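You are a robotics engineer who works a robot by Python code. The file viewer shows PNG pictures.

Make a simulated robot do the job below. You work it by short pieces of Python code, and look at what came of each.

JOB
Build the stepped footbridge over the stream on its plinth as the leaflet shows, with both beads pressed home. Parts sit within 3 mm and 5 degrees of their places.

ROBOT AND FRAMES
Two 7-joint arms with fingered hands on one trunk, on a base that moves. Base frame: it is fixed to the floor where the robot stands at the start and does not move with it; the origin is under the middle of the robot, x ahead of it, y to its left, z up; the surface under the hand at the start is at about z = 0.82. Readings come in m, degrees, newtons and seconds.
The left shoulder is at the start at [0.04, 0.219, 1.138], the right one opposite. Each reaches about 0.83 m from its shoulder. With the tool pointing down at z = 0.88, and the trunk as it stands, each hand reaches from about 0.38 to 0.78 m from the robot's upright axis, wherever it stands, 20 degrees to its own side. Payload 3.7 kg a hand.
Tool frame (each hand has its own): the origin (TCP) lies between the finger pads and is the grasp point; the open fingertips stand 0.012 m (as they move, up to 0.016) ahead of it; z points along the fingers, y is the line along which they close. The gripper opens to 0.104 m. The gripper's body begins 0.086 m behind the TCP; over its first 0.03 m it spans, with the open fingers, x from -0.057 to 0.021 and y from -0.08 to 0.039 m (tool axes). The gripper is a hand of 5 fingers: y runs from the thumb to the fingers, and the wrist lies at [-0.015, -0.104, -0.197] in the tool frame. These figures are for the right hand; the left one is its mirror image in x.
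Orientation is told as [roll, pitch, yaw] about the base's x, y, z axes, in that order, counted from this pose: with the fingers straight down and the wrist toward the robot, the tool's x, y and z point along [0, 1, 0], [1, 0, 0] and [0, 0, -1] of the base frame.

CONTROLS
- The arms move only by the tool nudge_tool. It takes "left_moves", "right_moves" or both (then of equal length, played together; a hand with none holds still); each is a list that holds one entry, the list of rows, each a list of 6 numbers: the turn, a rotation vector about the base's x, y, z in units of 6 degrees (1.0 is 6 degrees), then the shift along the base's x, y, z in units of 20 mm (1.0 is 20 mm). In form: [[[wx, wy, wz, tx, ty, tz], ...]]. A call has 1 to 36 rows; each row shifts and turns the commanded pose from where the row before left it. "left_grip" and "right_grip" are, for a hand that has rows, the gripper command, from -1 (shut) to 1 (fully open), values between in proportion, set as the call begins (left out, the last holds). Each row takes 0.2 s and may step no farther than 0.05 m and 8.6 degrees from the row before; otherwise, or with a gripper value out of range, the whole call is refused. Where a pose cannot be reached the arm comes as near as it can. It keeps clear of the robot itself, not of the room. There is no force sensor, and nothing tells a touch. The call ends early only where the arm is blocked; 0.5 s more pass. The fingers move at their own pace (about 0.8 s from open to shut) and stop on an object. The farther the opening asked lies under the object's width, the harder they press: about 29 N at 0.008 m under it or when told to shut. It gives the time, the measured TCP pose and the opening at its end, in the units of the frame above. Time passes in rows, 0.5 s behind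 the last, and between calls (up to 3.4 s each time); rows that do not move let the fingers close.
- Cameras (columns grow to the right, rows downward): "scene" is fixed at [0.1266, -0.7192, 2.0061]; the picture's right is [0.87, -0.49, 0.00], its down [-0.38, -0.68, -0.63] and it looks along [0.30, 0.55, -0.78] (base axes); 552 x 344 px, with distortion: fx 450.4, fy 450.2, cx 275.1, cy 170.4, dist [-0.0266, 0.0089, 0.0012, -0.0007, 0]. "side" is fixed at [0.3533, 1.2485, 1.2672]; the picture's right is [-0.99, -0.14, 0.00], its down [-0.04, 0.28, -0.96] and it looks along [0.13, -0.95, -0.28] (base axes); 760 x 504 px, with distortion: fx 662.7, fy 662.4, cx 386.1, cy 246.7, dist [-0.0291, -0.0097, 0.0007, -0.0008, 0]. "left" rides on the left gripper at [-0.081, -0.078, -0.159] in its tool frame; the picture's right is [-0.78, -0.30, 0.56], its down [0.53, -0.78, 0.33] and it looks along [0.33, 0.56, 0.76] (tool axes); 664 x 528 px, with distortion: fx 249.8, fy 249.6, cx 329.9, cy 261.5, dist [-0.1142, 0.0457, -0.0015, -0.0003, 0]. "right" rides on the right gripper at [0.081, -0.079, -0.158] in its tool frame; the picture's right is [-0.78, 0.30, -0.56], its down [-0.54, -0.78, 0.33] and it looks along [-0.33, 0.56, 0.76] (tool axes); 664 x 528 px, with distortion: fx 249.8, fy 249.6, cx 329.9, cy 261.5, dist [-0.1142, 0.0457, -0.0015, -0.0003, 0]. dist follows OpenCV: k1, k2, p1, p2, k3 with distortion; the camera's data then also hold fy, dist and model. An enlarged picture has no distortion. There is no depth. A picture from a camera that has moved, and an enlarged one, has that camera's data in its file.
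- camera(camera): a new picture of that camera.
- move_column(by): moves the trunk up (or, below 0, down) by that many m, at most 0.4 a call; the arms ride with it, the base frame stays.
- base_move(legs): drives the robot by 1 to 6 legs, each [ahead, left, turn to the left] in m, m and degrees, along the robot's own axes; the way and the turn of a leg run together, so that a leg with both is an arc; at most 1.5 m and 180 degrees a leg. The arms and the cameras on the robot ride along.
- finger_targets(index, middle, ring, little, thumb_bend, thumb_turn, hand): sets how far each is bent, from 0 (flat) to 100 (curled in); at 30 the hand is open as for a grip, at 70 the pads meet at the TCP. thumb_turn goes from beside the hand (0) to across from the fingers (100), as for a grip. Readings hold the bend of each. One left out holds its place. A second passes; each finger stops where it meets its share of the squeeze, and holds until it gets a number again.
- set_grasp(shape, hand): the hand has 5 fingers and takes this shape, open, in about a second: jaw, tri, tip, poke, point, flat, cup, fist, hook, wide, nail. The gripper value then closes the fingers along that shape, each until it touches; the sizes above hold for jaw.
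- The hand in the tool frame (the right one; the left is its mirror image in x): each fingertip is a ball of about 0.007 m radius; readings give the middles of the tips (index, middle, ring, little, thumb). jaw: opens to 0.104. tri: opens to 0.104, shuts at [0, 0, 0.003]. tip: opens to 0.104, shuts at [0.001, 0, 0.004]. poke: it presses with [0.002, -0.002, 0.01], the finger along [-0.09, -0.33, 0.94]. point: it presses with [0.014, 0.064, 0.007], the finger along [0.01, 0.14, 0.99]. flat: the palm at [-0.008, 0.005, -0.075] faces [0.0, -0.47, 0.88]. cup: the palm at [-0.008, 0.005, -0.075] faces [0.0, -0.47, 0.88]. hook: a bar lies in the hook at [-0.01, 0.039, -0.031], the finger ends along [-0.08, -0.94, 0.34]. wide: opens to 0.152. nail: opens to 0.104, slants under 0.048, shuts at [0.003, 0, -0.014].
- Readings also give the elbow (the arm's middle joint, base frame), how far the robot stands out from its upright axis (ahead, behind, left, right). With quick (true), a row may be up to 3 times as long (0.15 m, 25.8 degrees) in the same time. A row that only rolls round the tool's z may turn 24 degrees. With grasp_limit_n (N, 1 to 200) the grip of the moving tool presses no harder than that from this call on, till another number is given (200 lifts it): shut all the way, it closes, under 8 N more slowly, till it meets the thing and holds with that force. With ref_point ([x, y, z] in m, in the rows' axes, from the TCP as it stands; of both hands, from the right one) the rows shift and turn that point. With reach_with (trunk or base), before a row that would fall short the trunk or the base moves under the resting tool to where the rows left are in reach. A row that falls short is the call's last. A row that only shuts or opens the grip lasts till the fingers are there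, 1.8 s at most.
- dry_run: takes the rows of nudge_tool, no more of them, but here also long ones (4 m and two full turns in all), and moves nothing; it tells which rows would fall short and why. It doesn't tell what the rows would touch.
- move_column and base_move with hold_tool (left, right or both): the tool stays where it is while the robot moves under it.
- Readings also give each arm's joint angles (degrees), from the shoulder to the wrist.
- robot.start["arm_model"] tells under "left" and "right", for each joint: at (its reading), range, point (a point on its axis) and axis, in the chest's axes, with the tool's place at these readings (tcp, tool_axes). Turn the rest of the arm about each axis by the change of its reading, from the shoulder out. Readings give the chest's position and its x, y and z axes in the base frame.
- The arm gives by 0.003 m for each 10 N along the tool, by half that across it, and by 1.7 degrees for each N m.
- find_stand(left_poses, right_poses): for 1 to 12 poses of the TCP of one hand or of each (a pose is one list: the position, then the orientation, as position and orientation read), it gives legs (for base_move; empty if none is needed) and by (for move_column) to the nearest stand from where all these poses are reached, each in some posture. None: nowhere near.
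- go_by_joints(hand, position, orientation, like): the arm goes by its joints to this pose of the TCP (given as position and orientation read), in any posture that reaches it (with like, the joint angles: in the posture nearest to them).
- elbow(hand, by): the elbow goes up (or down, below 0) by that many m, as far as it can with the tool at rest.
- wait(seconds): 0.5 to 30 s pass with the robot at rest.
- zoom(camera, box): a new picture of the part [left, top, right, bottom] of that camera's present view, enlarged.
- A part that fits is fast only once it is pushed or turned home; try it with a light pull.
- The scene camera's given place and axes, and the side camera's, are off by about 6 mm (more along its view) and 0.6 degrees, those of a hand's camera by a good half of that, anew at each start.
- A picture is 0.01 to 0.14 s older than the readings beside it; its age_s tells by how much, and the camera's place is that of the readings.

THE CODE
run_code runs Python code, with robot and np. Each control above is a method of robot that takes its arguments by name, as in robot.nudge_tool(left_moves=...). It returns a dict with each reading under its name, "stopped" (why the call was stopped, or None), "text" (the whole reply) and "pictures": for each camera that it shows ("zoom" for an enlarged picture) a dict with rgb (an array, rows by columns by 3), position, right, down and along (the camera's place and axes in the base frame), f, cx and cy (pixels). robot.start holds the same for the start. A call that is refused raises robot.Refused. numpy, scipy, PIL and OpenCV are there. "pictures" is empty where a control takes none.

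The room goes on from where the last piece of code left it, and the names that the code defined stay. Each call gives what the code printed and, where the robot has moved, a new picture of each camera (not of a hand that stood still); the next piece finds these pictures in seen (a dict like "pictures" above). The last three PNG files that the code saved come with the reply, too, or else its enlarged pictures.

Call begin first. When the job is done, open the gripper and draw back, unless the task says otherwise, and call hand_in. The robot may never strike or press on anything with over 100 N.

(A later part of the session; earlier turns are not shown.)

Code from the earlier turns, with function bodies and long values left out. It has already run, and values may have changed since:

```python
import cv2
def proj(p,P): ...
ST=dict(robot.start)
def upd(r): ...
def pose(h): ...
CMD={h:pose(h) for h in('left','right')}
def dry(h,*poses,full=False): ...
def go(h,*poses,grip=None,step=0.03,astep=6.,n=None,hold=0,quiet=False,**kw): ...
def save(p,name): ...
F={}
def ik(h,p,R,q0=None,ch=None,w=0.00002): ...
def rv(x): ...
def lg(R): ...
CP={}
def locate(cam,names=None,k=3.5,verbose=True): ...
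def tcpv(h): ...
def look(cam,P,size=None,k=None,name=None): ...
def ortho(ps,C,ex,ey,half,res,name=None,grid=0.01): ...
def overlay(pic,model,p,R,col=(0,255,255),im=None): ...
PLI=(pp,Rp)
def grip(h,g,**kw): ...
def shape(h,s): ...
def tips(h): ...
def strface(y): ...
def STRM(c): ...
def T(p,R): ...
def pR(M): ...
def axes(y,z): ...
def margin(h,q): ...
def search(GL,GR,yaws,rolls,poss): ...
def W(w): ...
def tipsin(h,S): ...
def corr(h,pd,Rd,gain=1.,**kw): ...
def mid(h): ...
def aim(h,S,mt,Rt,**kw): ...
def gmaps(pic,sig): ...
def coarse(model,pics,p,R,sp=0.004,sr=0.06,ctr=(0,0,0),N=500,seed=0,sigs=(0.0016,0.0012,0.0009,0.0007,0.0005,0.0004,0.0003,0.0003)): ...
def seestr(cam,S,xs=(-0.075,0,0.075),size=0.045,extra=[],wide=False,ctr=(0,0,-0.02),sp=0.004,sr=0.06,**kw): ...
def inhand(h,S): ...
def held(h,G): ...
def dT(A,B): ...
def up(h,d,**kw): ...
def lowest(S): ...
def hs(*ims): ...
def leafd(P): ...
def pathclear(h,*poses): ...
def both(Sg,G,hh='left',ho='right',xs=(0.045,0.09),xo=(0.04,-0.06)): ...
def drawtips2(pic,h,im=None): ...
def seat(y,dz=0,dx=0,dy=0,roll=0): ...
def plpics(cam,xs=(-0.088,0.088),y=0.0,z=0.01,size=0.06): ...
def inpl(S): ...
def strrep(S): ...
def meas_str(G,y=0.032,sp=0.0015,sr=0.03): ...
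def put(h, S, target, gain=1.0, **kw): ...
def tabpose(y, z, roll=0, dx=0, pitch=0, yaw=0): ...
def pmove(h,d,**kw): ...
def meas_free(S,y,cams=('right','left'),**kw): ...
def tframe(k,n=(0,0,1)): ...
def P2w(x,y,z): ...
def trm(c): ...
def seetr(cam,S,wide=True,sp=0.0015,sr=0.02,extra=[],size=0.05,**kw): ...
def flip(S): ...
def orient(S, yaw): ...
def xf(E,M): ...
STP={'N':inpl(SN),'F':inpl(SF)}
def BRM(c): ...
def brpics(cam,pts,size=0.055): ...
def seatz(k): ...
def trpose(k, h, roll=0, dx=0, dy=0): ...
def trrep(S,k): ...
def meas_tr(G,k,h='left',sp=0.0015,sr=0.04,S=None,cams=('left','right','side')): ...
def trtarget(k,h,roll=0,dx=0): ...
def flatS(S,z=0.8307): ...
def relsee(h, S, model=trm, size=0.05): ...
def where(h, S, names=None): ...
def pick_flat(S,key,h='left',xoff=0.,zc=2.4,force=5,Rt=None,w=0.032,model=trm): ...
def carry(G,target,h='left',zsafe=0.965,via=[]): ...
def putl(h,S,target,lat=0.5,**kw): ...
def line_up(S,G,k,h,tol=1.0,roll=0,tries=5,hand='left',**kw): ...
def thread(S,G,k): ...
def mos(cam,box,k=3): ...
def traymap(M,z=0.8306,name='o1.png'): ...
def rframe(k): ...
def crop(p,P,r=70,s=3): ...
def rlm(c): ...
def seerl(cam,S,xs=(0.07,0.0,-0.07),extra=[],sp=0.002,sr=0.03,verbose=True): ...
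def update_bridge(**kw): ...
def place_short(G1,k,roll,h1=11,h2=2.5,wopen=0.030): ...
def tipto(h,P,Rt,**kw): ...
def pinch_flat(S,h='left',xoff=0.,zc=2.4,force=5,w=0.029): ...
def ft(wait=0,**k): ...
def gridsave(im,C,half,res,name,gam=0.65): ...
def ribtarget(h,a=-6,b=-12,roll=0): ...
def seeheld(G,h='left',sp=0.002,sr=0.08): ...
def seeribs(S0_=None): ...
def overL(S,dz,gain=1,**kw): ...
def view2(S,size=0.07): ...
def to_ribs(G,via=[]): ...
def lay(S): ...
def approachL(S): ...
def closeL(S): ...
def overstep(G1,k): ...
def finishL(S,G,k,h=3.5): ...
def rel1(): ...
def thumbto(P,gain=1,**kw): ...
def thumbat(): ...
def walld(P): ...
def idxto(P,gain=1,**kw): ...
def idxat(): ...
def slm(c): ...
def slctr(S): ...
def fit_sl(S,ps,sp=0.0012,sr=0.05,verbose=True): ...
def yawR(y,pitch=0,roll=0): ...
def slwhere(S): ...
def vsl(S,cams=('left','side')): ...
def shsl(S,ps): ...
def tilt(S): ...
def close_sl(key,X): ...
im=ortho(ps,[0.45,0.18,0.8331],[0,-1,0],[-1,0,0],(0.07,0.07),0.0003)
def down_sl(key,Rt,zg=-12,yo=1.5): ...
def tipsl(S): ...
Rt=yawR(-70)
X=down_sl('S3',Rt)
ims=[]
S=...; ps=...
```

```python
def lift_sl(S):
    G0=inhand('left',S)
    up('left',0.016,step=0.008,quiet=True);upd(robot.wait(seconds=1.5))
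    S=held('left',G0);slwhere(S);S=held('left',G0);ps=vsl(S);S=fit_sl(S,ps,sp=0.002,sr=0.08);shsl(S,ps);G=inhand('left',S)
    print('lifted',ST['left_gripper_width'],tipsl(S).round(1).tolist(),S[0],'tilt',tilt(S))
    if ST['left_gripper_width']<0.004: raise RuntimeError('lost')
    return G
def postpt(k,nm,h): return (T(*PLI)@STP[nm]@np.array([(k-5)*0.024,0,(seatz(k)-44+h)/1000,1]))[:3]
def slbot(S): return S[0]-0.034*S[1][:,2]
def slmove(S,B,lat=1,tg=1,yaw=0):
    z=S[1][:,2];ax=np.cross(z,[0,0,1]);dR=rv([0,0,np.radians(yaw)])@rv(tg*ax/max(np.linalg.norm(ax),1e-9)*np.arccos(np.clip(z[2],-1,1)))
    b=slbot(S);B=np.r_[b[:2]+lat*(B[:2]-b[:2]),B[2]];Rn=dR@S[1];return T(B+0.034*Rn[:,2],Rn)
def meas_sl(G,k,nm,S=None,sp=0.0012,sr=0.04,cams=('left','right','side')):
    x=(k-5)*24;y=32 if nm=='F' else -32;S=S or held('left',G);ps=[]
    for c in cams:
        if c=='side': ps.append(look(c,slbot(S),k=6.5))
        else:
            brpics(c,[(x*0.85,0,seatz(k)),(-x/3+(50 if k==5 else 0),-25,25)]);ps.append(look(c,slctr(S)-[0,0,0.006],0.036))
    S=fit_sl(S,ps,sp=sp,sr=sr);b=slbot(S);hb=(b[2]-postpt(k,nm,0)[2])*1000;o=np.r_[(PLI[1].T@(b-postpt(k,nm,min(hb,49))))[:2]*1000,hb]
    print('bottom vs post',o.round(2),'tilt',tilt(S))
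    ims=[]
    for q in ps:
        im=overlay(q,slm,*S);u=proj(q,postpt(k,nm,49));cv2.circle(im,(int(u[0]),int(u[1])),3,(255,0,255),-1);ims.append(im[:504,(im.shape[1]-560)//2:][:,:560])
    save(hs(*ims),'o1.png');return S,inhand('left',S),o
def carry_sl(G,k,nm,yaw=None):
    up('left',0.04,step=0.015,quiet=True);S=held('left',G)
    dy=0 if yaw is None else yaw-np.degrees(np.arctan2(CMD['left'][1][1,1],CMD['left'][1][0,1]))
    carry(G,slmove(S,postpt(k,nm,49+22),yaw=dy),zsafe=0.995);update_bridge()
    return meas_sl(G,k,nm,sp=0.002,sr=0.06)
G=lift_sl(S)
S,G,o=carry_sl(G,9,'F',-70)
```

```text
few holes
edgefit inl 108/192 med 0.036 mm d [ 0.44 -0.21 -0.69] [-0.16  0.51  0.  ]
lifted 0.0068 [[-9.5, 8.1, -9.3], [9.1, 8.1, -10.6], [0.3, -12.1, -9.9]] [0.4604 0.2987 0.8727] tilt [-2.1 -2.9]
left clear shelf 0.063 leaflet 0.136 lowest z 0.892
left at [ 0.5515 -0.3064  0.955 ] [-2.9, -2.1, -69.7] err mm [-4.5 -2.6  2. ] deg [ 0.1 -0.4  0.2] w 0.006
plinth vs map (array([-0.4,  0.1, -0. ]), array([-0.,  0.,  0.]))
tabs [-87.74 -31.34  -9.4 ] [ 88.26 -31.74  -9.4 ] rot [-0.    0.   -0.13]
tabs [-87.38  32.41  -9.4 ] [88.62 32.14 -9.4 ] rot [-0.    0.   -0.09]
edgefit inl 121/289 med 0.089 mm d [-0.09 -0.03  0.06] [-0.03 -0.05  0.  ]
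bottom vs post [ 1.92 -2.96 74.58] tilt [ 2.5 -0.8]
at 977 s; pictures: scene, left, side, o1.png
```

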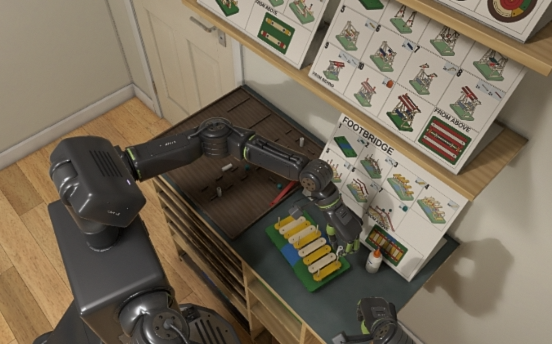

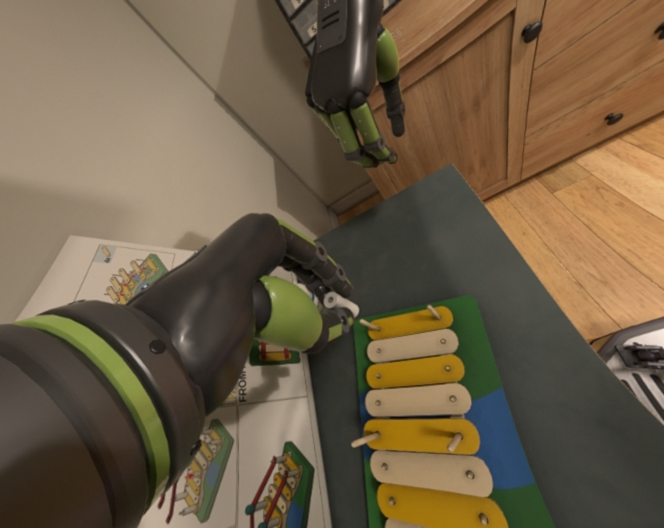

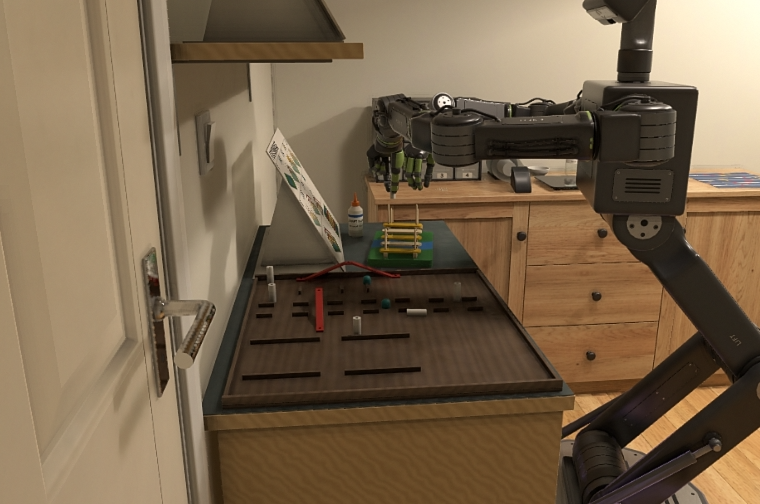

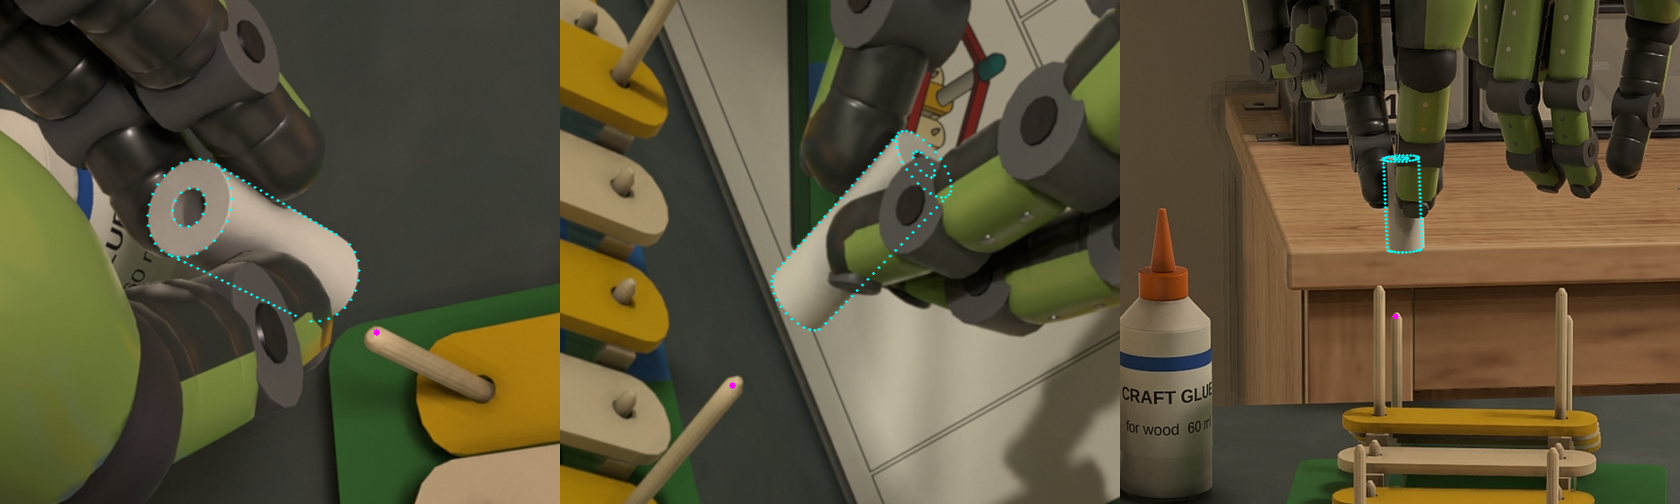

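```python
def line_sl(S,G,k,nm,h=54,tol=0.8,tries=6,**kw):
    for i in range(tries):
        put('left',S,slmove(S,postpt(k,nm,h),lat=1 if i==0 else 0.55,tg=0.8 if i==0 else 0.5),step=0.005,astep=2,quiet=True)
        S,G,o=meas_sl(G,k,nm,**kw)
        if np.hypot(*o[:2])<tol and o[2]<h+2 and np.hypot(*tilt(S))<3: return S,G,True
    return S,G,False
def start_sl(S,G,k,nm,h=43,**kw):
    put('left',S,slmove(S,postpt(k,nm,h),lat=0.5,tg=0.3),step=0.003,astep=2,quiet=True)
    S,G2,o=meas_sl(G,k,nm,**kw);print('in hand',dT(G,G2)[0],ST['left_gripper_width']);return S,G2,(o[2]<h+3 and np.hypot(*o[:2])<1.5)
S,G,ok=line_sl(S,G,9,'F')
if ok: S,G,ok=start_sl(S,G,9,'F')
print(ok)
```

```text
edgefit inl 130/289 med 0.092 mm d [-0.03 -0.01  0.04] [-0.02  0.05  0.  ]
bottom vs post [ 0.41 -0.75 53.38] tilt [0.5 4.4]
edgefit inl 136/290 med 0.093 mm d [-0.04  0.04  0.05] [-0.07 -0.    0.  ]
bottom vs post [ 0.06 -1.41 54.59] tilt [0.6 2.5]
edgefit inl 140/290 med 0.072 mm d [-0.08  0.03  0.1 ] [-0.09  0.13  0.  ]
bottom vs post [ 0.11  0.31 53.66] tilt [0.4 1.2]
edgefit inl 133/290 med 0.095 mm d [-0.04 -0.01  0.11] [-0.21 -0.03  0.  ]
bottom vs post [-0.24  0.77 42.92] tilt [0.  0.8]
in hand [-0.1  0.1  0.2] 0.0047
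True
at 982 s; pictures: scene, left, side, o1.png
```

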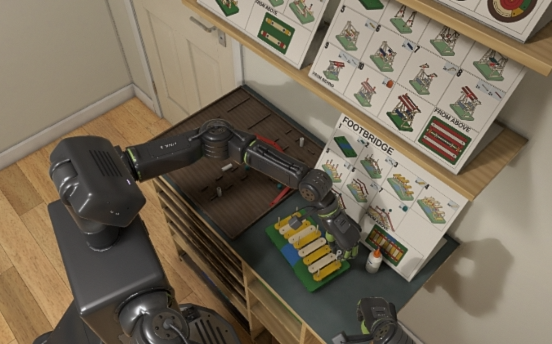

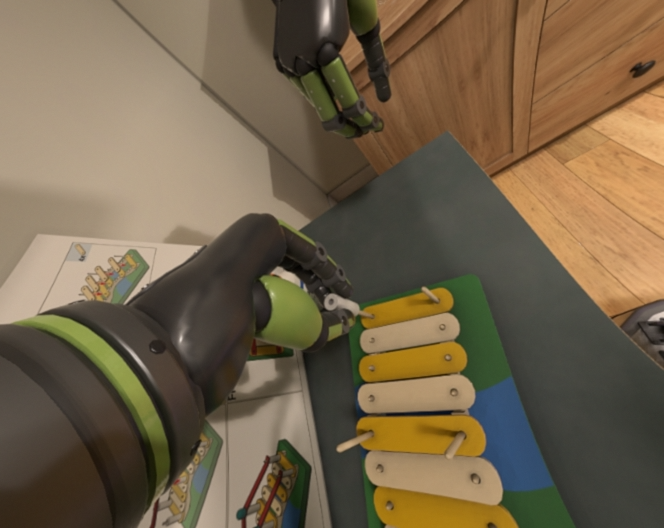

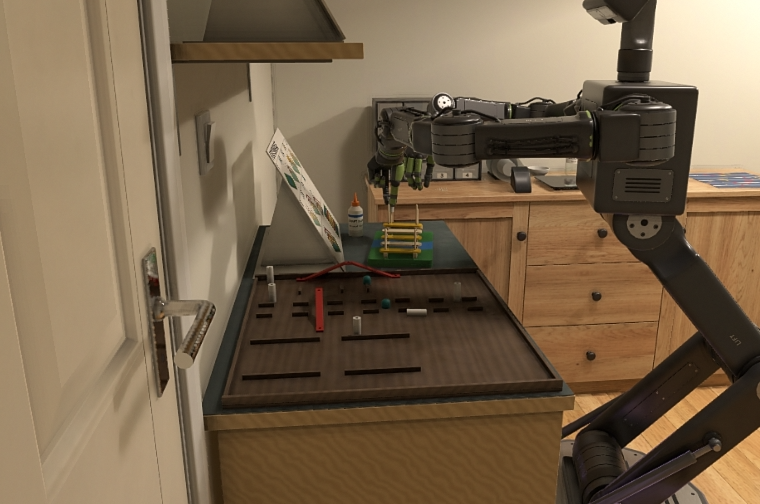

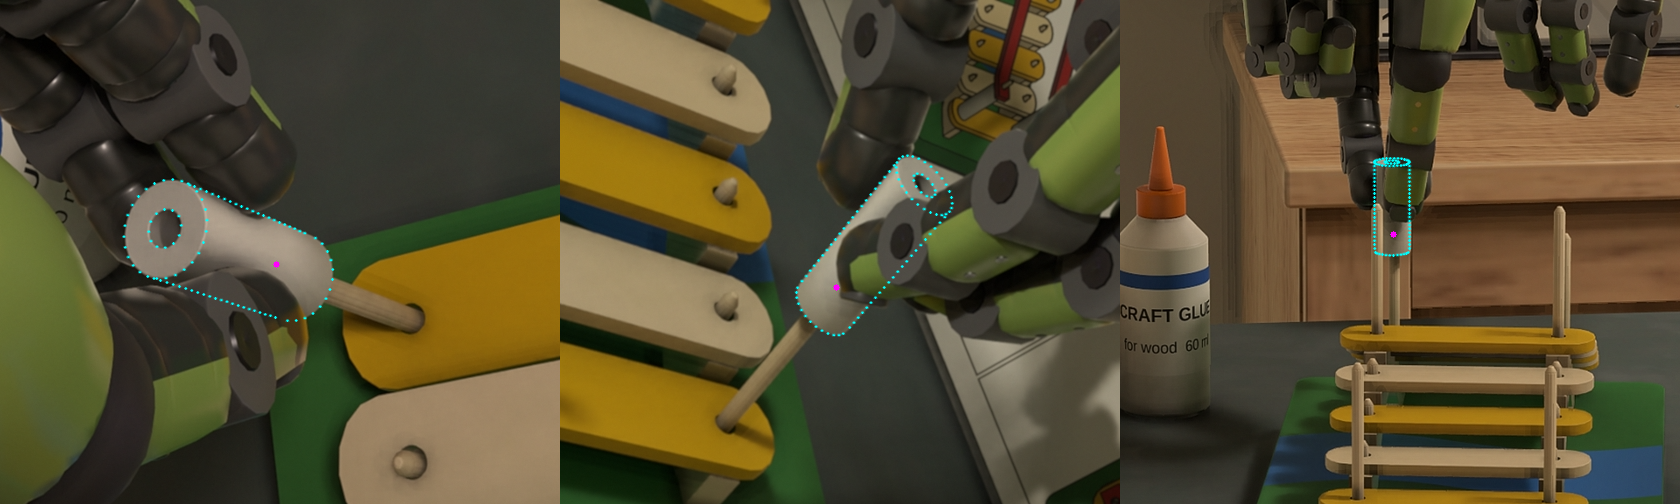

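```python
SLV={}
def finish_sl(S,G,k,nm,h=28):
    put('left',S,slmove(S,postpt(k,nm,h),lat=0.5,tg=0.3),step=0.004,astep=2,quiet=True)
    grip('left',W(0.024));upd(robot.wait(seconds=0.5))
    up('left',0.05,step=0.012,quiet=True)
    S,_,o=meas_sl(None,k,nm,S=(postpt(k,nm,38),np.eye(3)),sp=0.0007,sr=0.02)
    if abs(o[2]-4)<1: SLV[k,nm]=S
    return o
finish_sl(S,G,9,'F')
```

```text
edgefit inl 142/290 med 0.137 mm d [0.03 0.01 0.04] [0.01 0.23 0.  ]
bottom vs post [-0.01 -0.15  3.87] tilt [0.2 0.6]
at 986 s; pictures: scene, left, side, o1.png
```

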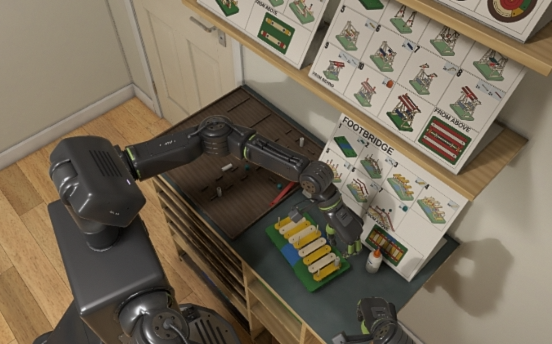

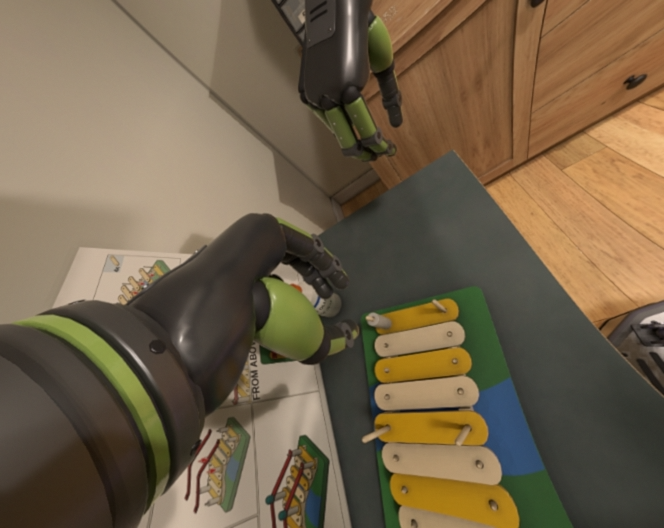

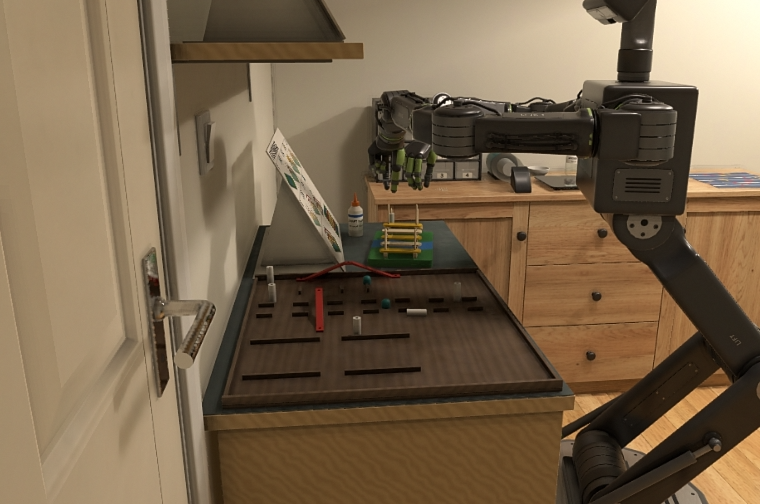

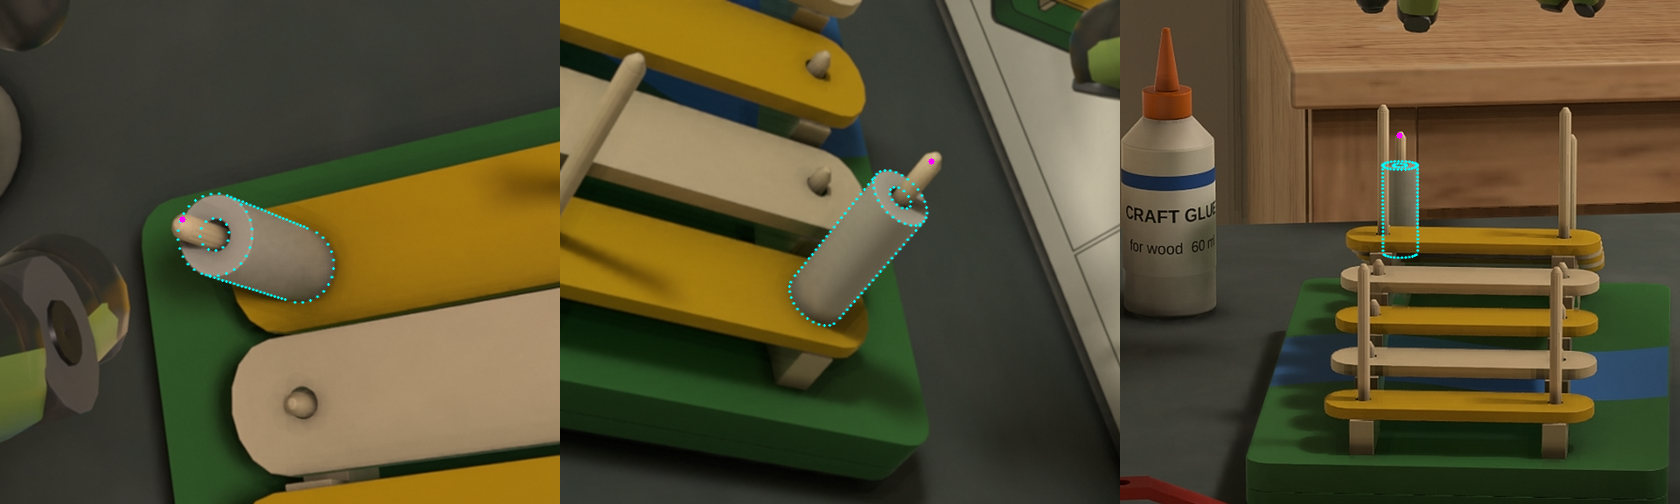

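```python
def pick_sl(key,Rt,via=[],**kw):
    p,R=CMD['left'];w=[(np.r_[p[:2],max(p[2],0.985)],R)]+via+[(np.r_[0.5*p[:2]+0.5*F[key][:2],0.98],rv(0.5*lg(Rt@R.T))@R)][:0 if via else 1]+[(F[key]+[0,0,0.07],Rt)]
    c=pathclear('left',*w,(F[key],Rt));r=dry('left',*w,(F[key]-[0,0,0.01],Rt))
    if 'every row' not in r['text'] or min(c[:2])<0.012: raise RuntimeError('path')
    go('left',*w,quiet=True);grip('left',W(0.024),grasp_limit_n=5)
    X=down_sl(key,Rt,**kw);F.pop(key);S=X
    for w_ in (0.016,0.011,0.006):
        grip('left',W(w_),grasp_limit_n=5);upd(robot.wait(seconds=0.7));slwhere(S);ps=vsl(S);S=fit_sl(S,ps,verbose=False)
        print(w_,ST['left_gripper_width'],tipsl(S).round(1).tolist(),tilt(S));shsl(S,ps)
        if np.abs(tilt(S)).max()>9: raise RuntimeError('tilt')
    return lift_sl(S)
G=pick_sl('S4',yawR(-70))
```

```text
left clear shelf 0.045 leaflet 0.114 lowest z 0.846
every row is in reach
left fingertips at the last pose, as now bent (base frame): [[0.526, 0.254, 0.848], [0.543, 0.259, 0.848], [0.549, 0.29, 0.908], [0.56, 0.295, 0.914], [0.521, 0.294, 0.849]]
time: 991.3
left_position: [0.525, 0.276, 0.9342]
left_orientation: [0.5, 0.0, -70.2]
left_gripper_width: 0.0248
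left_shape: tri
left_bend: [61.0, 60.0, 95.0, 96.0, 60.0, 100.0]
left_fingertips: [[-0.009, 0.0191, 0.0048], [0.0093, 0.0196, 0.0039], [0.0249, -0.0069, -0.056], [0.0379, -0.0082, -0.0629], [0.0009, -0.0195, 0.0032]]
left_joint angles: [76.4, 66.5, -70.2, 66.4, 117.3, -82.3, -72.8]
left_elbow: [0.2098, 0.3505, 1.114]
right_position: [0.4991, -0.4978, 0.9277]
right_orientation: [-0.1, -0.1, 59.9]
right_gripper_width: 0.026
right_shape: tri
right_bend: [61.0, 60.0, 95.0, 96.0, 60.0, 100.0]
right_fingertips: [[0.0081, 0.0195, 0.0036], [-0.0084, 0.02, 0.0045], [-0.0249, -0.007, -0.0557], [-0.0365, -0.0077, -0.0626], [0.0005, -0.0203, 0.0034]]
right_joint angles: [60.4, 71.8, -54.8, 92.9, 106.9, -69.8, -45.3]
right_elbow: [0.1734, -0.6673, 1.0916]
left joints allow a turn about the tool's z of: [50.0, -240.0]
trunk travel left (down, up): [-0.375, 0.096]
robot x, y, heading: [0.0232, -0.1509, 0.1]
stands out: [0.563, 0.359, 0.583, 0.581]
chest position: [0.0299, -0.1503, 1.1371]
chest axes: [[1.0, 0.0002, -0.0016], [-0.0002, 1.0, -0.0002], [0.0016, 0.0002, 1.0]]
few holes
few holes
few holes
sleeve from tips [-0.4 -0.1  1.2] [[-9.0, 19.1, 4.8], [9.3, 19.6, 3.9], [0.9, -19.5, 3.2]]
few holes
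0.016 0.0158 [[-9.4, 12.7, -10.7], [8.4, 13.2, -10.9], [-0.6, -17.6, -10.9]] [-0.3  0. ]
few holes
0.011 0.0119 [[-8.2, 10.3, -11.1], [9.6, 10.8, -11.8], [0.6, -14.9, -9.9]] [-1.   0.5]
few holes
0.006 0.0074 [[-8.0, 8.9, -11.2], [9.0, 8.5, -10.2], [0.7, -12.5, -9.9]] [-0.1 -0.3]
few holes
edgefit inl 109/192 med 0.036 mm d [ 0.12 -0.05 -0.19] [0.14 0.49 0.  ]
lifted 0.0073 [[-7.4, 8.3, -11.3], [9.9, 7.2, -11.0], [1.5, -11.6, -10.7]] [0.5308 0.275  0.879 ] tilt [-0.8 -4.2]
at 1003 s; pictures: scene, left, side, o1.png
```

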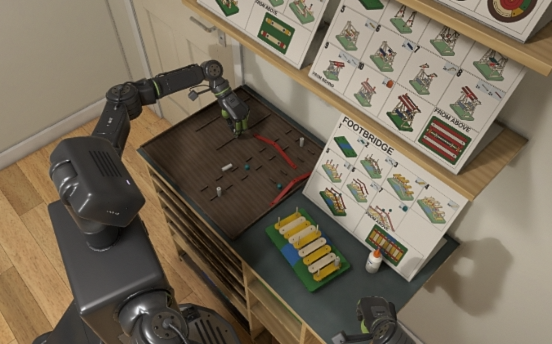

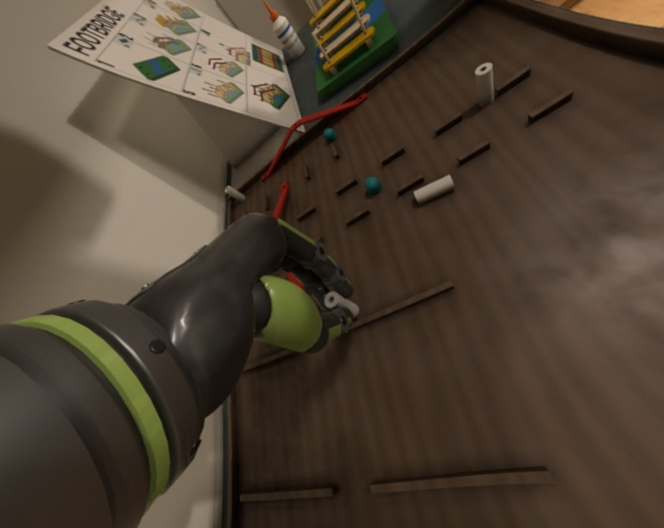

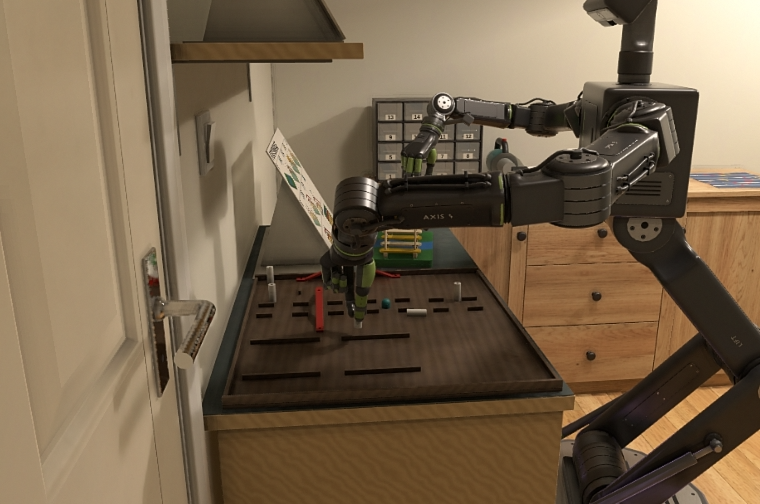

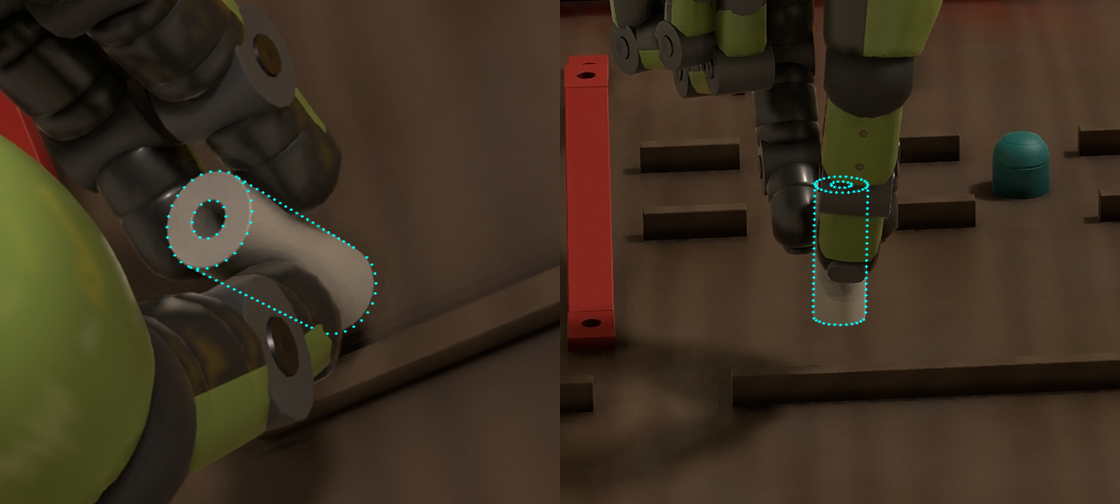

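```python
def place_sl(G,k,nm,yaw=-70):
    CMD['left']=pose('left')
    S,G,o=carry_sl(G,k,nm,yaw)
    S,G,ok=line_sl(S,G,k,nm)
    if ok: S,G,ok=start_sl(S,G,k,nm)
    if ok: return finish_sl(S,G,k,nm),None
    print('NOT DONE');return S,G
S,G=place_sl(G,9,'N')
```

```text
left clear shelf 0.067 leaflet 0.148 lowest z 0.896
left at [ 0.4973 -0.3113  0.9501] [-2.1, -3.9, -70.0] err mm [ 4.1 -2.7 -1.3] deg [-0.  -0.2 -0.1] w 0.006
plinth vs map (array([-0.4,  0.1, -0. ]), array([-0. ,  0. ,  0.1]))
tabs [-88.01 -31.31  -9.4 ] [ 87.99 -31.7   -9.4 ] rot [-0.    0.   -0.13]
tabs [-88.13  31.91  -9.4 ] [87.87 32.27 -9.4 ] rot [-0.    0.    0.12]
edgefit inl 111/289 med 0.118 mm d [-0.12  0.01  0.15] [-0.17 -0.26  0.  ]
bottom vs post [ 3.2   3.95 68.43] tilt [0.6 2.1]
edgefit inl 131/289 med 0.102 mm d [-0.06 -0.05  0.02] [-0.03 -0.1   0.  ]
bottom vs post [-0.82 -2.92 54.53] tilt [ 1.8 -0.3]
edgefit inl 120/289 med 0.103 mm d [-0.09  0.03  0.08] [-0.21 -0.22  0.  ]
bottom vs post [-0.91 -0.21 54.59] tilt [-2.6  0.3]
edgefit inl 124/289 med 0.094 mm d [-0.07 -0.02  0.05] [-0.03 -0.16  0.  ]
bottom vs post [-0.59  0.35 55.08] tilt [-0.2  0.7]
edgefit inl 108/289 med 0.127 mm d [-0.12 -0.01  0.09] [-0.13 -0.29  0.  ]
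bottom vs post [-0.74  0.06 44.18] tilt [-0.5  1.2]
in hand [-0.2  0.1 -0.1] 0.0073
edgefit inl 134/289 med 0.132 mm d [-0.03  0.09 -0.02] [-0.15  0.11  0.  ]
bottom vs post [-0.01 -0.07  4.26] tilt [0.4 0.4]
at 1020 s; pictures: scene, left, side, o1.png
```

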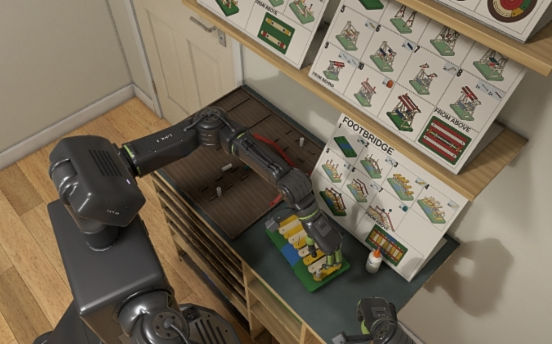

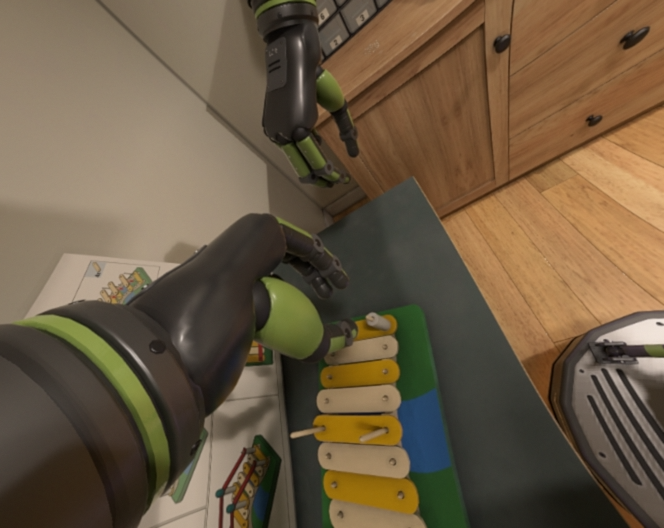

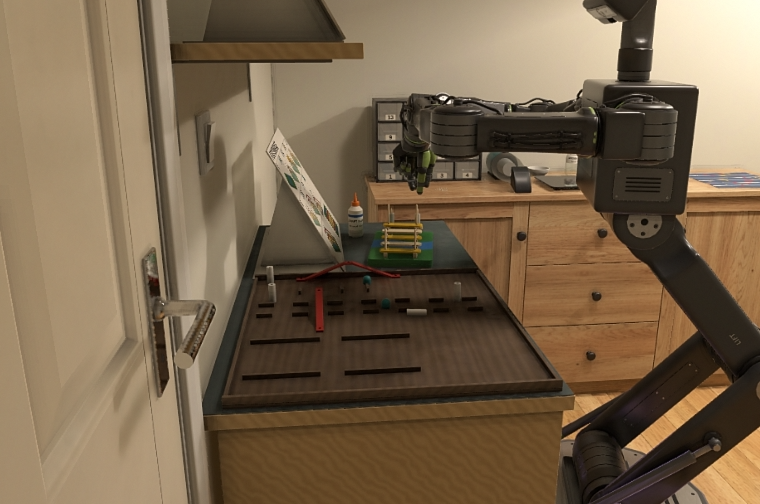

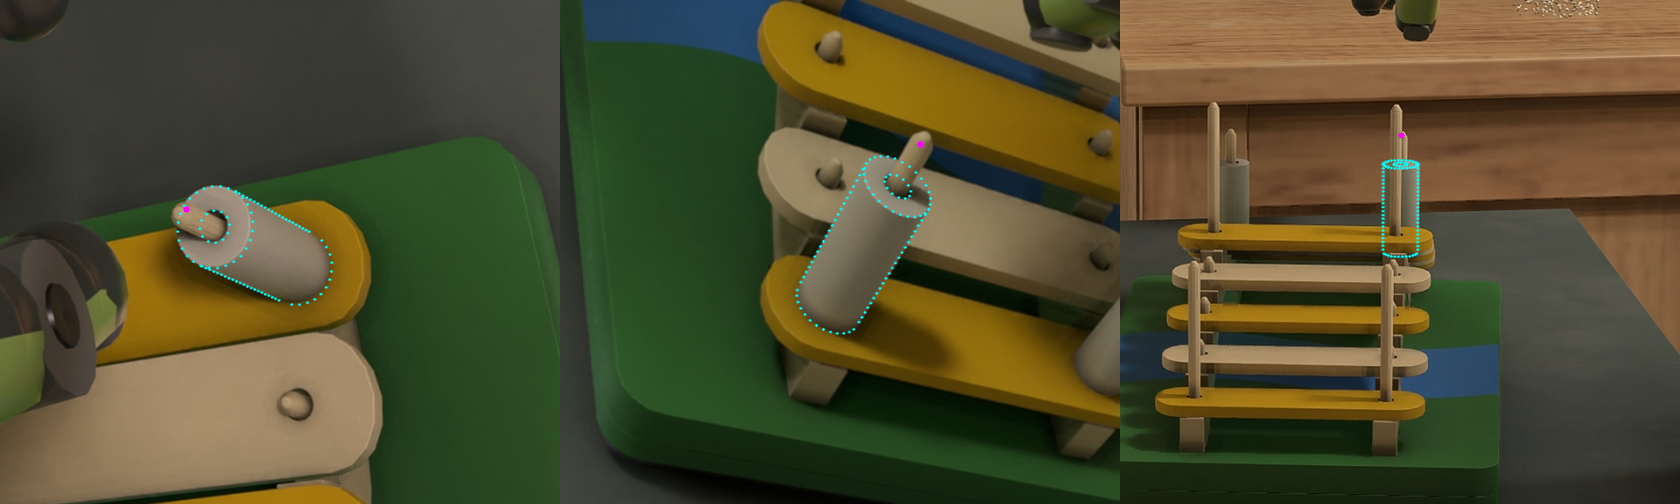

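```python
CMD['right']=pose('right');go('right',((0.50,-0.455,0.93),[0,0,60]),step=0.015)
CMD['left']=pose('left')
G=pick_sl('S1',yawR(-70))
```

```text
right at [ 0.4999 -0.4548  0.93  ] [0.1, 0.4, 60.4] err mm [-0.1  0.2  0. ] deg [-0.3  0.3  0.4] w 0.026
left clear shelf 0.147 leaflet 0.194 lowest z 0.846
every row is in reach
left fingertips at the last pose, as now bent (base frame): [[0.376, 0.067, 0.847], [0.392, 0.073, 0.848], [0.399, 0.103, 0.907], [0.409, 0.108, 0.913], [0.371, 0.107, 0.848]]
few holes
few holes
few holes
few holes
sleeve from tips [-0.1  0.6  0.2] [[-9.1, 19.7, 3.3], [8.6, 20.3, 4.1], [0.0, -19.6, 2.6]]
few holes
0.016 0.0167 [[-9.3, 11.9, -12.1], [8.2, 12.6, -12.9], [-1.3, -18.7, -10.7]] [-1.7  0.9]
few holes
0.011 0.0108 [[-8.0, 10.5, -14.3], [9.4, 10.5, -16.2], [-0.1, -15.9, -12.9]] [-4.6  2.5]
few holes
0.006 0.0093 [[-8.0, 8.4, -13.6], [9.6, 6.7, -14.6], [0.2, -12.0, -12.7]] [-2.8 -1.1]
few holes
edgefit inl 80/193 med 0.096 mm d [-0.22  0.13  0.43] [-1.27 -0.84  0.  ]
lifted 0.0071 [[-7.6, 8.7, -13.8], [9.5, 6.9, -13.6], [0.8, -11.1, -12.5]] [0.3768 0.0882 0.8775] tilt [-3.2 -2.7]
at 1038 s; pictures: scene, right, left, side, o1.png
```

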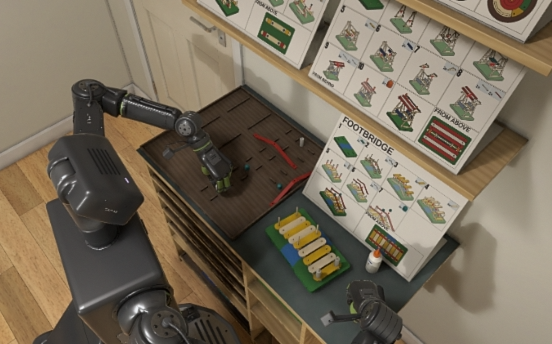

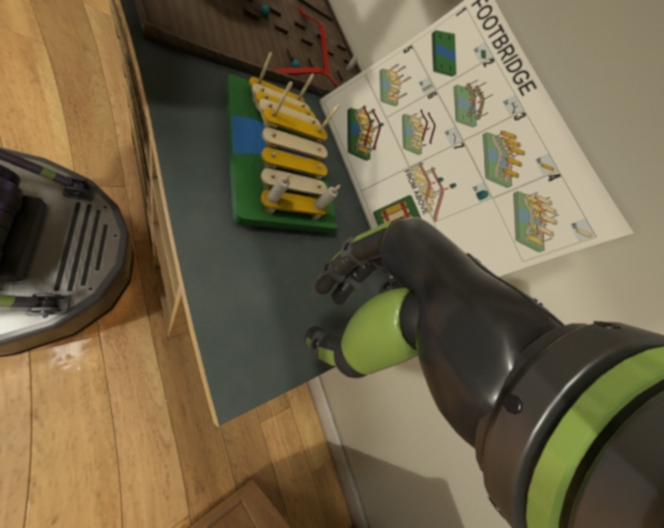

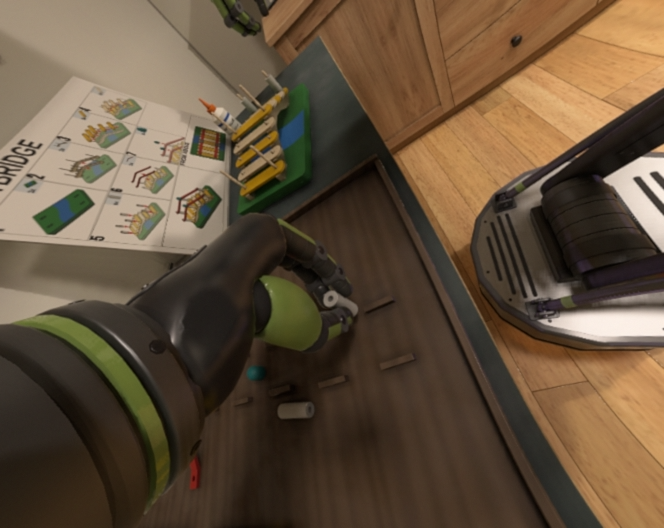

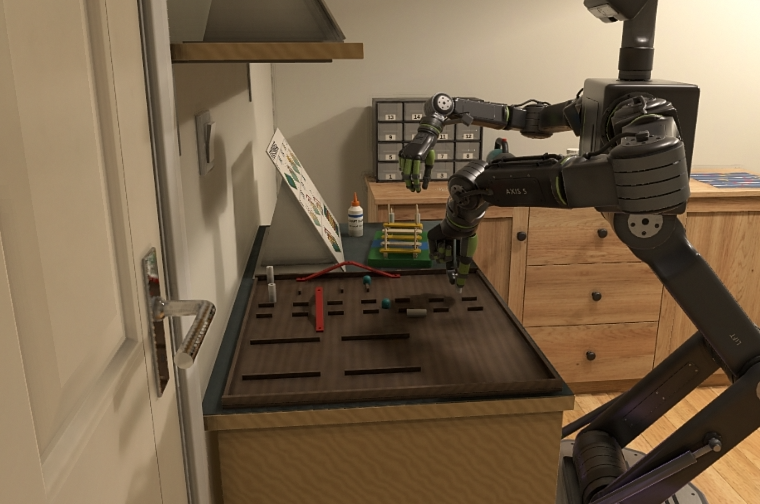

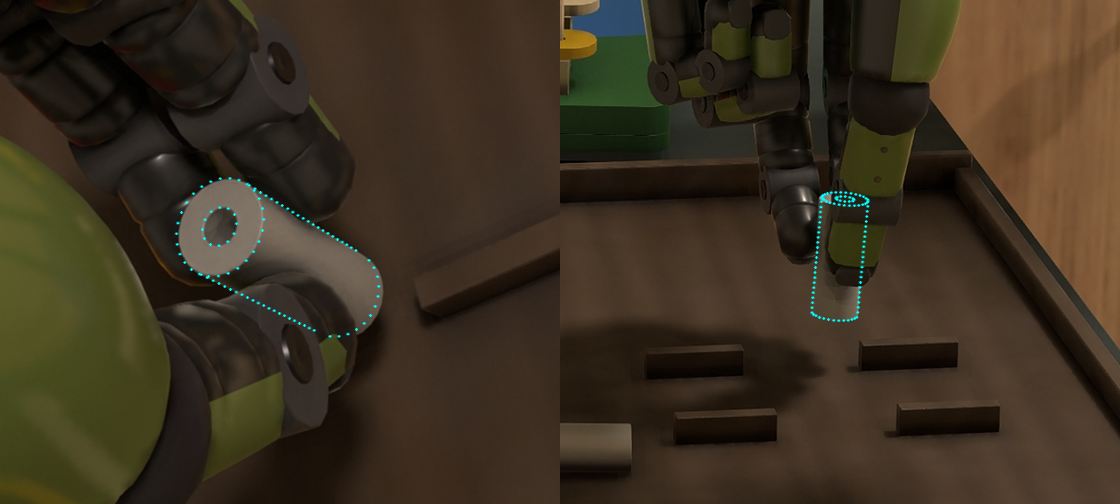

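```python
S,G=place_sl(G,5,'F')
```

```text
left clear shelf 0.062 leaflet 0.134 lowest z 0.893
left at [ 0.5493 -0.2094  0.9814] [-4.0, -1.6, -70.2] err mm [-0.8 -1.4 -0.1] deg [-0.2 -0.1 -0.2] w 0.0072
plinth vs map (array([-0.1,  0.2, -0. ]), array([ 0. , -0. , -0.1]))
tabs [-87.79 -31.34  -9.4 ] [ 88.21 -31.63  -9.4 ] rot [-0.    0.   -0.09]
tabs [-87.57  32.23  -9.4 ] [88.43 32.41 -9.4 ] rot [-0.    0.    0.06]
edgefit inl 95/288 med 0.098 mm d [-0.02 -0.07 -0.15] [ 0.03 -0.02  0.  ]
bottom vs post [ 0.35 -0.76 67.29] tilt [ 4.1 -0.5]
edgefit inl 89/288 med 0.122 mm d [-0.11  0.06  0.35] [0.2  0.13 0.  ]
bottom vs post [ 1.11 -0.44 58.71] tilt [0.6 0.7]
edgefit inl 79/288 med 0.190 mm d [ 0.04 -0.1  -0.16] [-0.36 -0.33  0.  ]
bottom vs post [-0.28 -0.03 52.6 ] tilt [ 0.5 -0. ]
edgefit inl 90/288 med 0.137 mm d [ 0.05 -0.13  0.23] [-0.46 -0.77  0.  ]
bottom vs post [-0.17  0.81 43.6 ] tilt [-0.9  1.1]
in hand [-0.8  0.6  1.5] 0.0083
edgefit inl 152/288 med 0.112 mm d [ 0.15 -0.04  0.17] [0.48 0.93 0.  ]
bottom vs post [-0.56  0.01  4.06] tilt [ 0.2 -0. ]
at 1052 s; pictures: scene, left, side, o1.png
```

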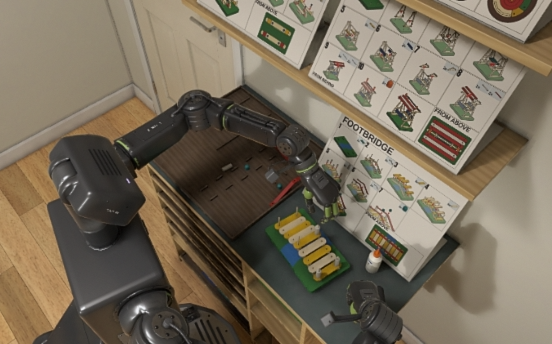

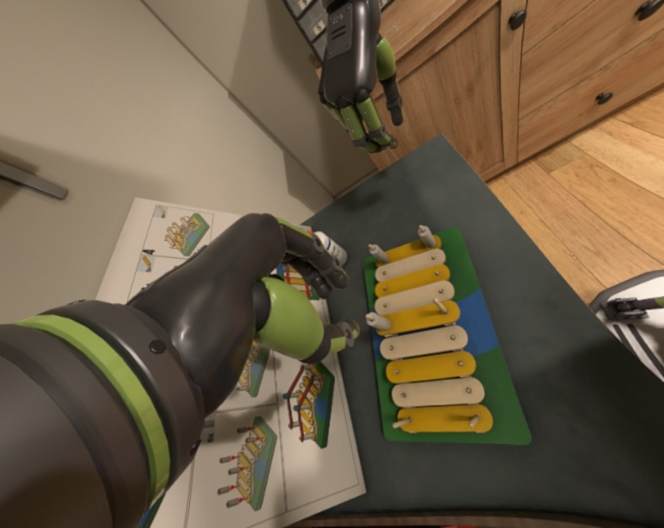

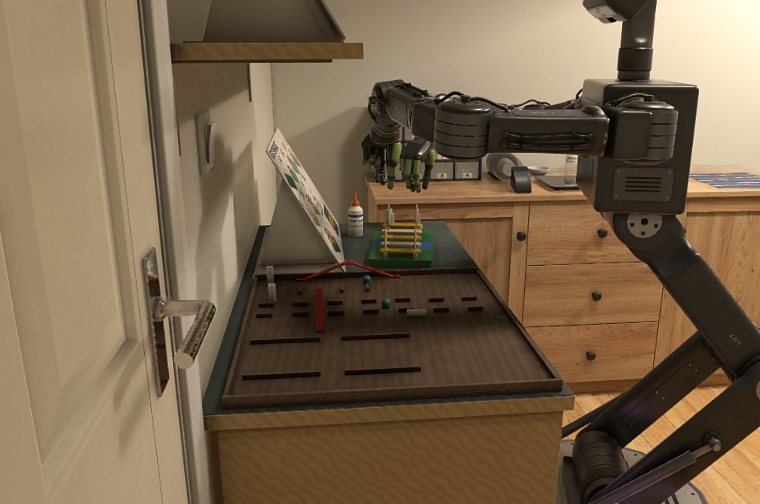

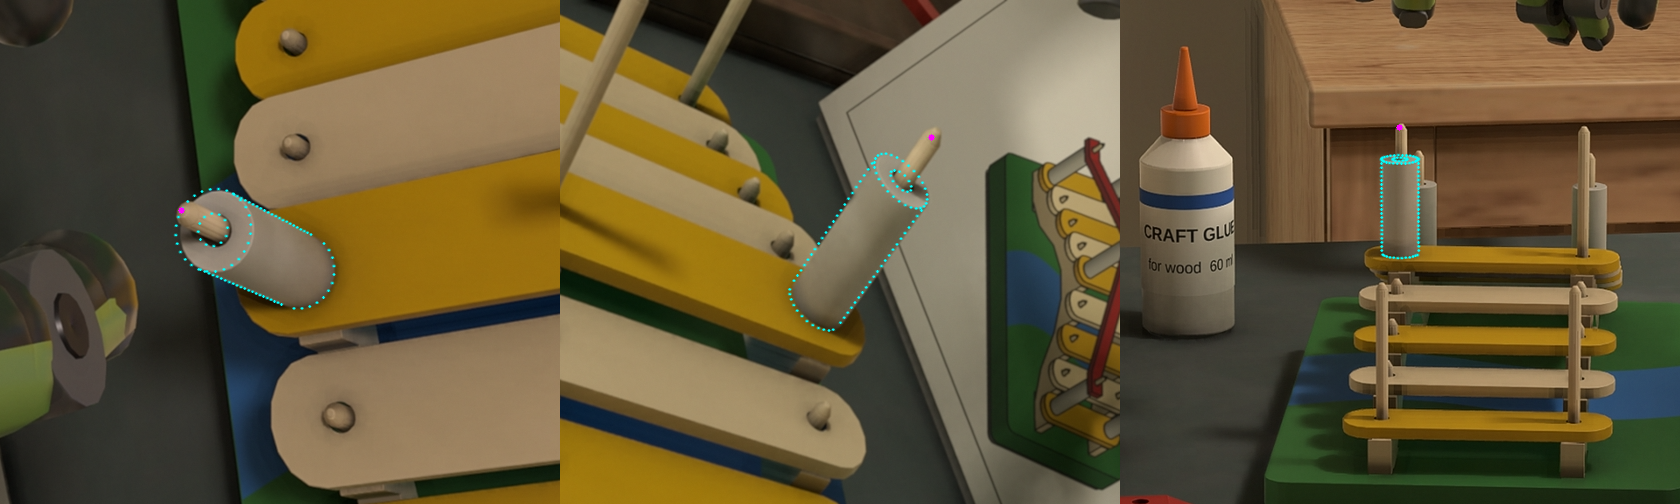

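```python
CMD['left']=pose('left')
w=[((0.55,0.0,0.99),yawR(-25)),((0.62,0.13,0.94),yawR(12))];pathclear('left',*w);go('left',*w)
locate('left');p,R=tcpv('left')
a=look('side',p+[0,0,0.04],k=5);im=a['rgb'].copy()
for y in range(-60,71,10):
    for z in range(0,-121,-20):
        u=proj(a,p+R@np.array([0.009,y/1000,z/1000]));cv2.circle(im,(int(u[0]),int(u[1])),2 if y else 3,(0,255,255) if y!=50 else (255,0,255),-1)
ps=[look('left',np.array(P),0.09) for P in [(0.74,0.12,0.83),(0.74,0.0,0.83)]]
im2=ortho(ps,[0.73,0.05,0.8227],[0,-1,0],[-1,0,0],(0.14,0.11),0.0004);gridsave(im2,[0.73,0.05],(0.14,0.11),0.0004,'o2.png');save(im,'o1.png')
def room(P,R):
    pts={'pipI':[-0.018,0.052,-0.04],'pipM':[0.018,0.052,-0.04],'kn':[0.0,0.045,-0.09],'knL':[0.055,0.03,-0.075],'pipR':[0.035,0.036,-0.03],'ltl':[0.058,0.0,-0.06]}
    o={k:round((walld(P+R@np.array(v))+0.008)*1000) for k,v in pts.items()}
    o['cam']=round((leafd(P+R@np.array([-0.081,-0.079,-0.158]))-0.035)*1000);o['idx']=round(leafd(P+R@np.array([-0.024,0.04,-0.08]))*1000);return o
for key in('S5','S6'):
    for y,pt in((0,0),(-20,0),(-20,-12),(-30,-12)): print(key,y,pt,room(F[key]-[0,0,0.012],yawR(y,pt)),ik('left',F[key],yawR(y,pt))[1])
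```

```text
left clear shelf 0.076 leaflet 0.113 lowest z 0.925
left at [0.6238 0.1314 0.9396] [0.7, 0.0, 11.7] err mm [ 3.8  1.4 -0.4] deg [ 0.7  0.1 -0.3] w 0.025
locate left 6 shift [-0.61  0.54  0.14] maxres 0.1
S5 0 0 {'pipI': 24, 'pipM': 16, 'kn': 27, 'knL': 28, 'pipR': 27, 'ltl': 56, 'cam': 100, 'idx': 151} 0.0
S5 -20 0 {'pipI': 38, 'pipM': 17, 'kn': 33, 'knL': 15, 'pipR': 21, 'ltl': 38, 'cam': 139, 'idx': 142} 0.0
S5 -20 -12 {'pipI': 45, 'pipM': 25, 'kn': 49, 'knL': 28, 'pipR': 27, 'ltl': 48, 'cam': 160, 'idx': 151} 0.0
S5 -30 -12 {'pipI': 53, 'pipM': 27, 'kn': 52, 'knL': 22, 'pipR': 25, 'ltl': 39, 'cam': 181, 'idx': 151} 0.0
S6 0 0 {'pipI': 15, 'pipM': 6, 'kn': 17, 'knL': 18, 'pipR': 17, 'ltl': 46, 'cam': 14, 'idx': 46} 0.0
S6 -20 0 {'pipI': 28, 'pipM': 8, 'kn': 23, 'knL': 5, 'pipR': 11, 'ltl': 28, 'cam': 45, 'idx': 37} 0.1
S6 -20 -12 {'pipI': 36, 'pipM': 15, 'kn': 40, 'knL': 18, 'pipR': 17, 'ltl': 38, 'cam': 66, 'idx': 46} 0.0
S6 -30 -12 {'pipI': 43, 'pipM': 18, 'kn': 42, 'knL': 12, 'pipR': 15, 'ltl': 29, 'cam': 84, 'idx': 46} 0.1
at 1056 s; pictures: scene, left, side, o2.png, o1.png
```

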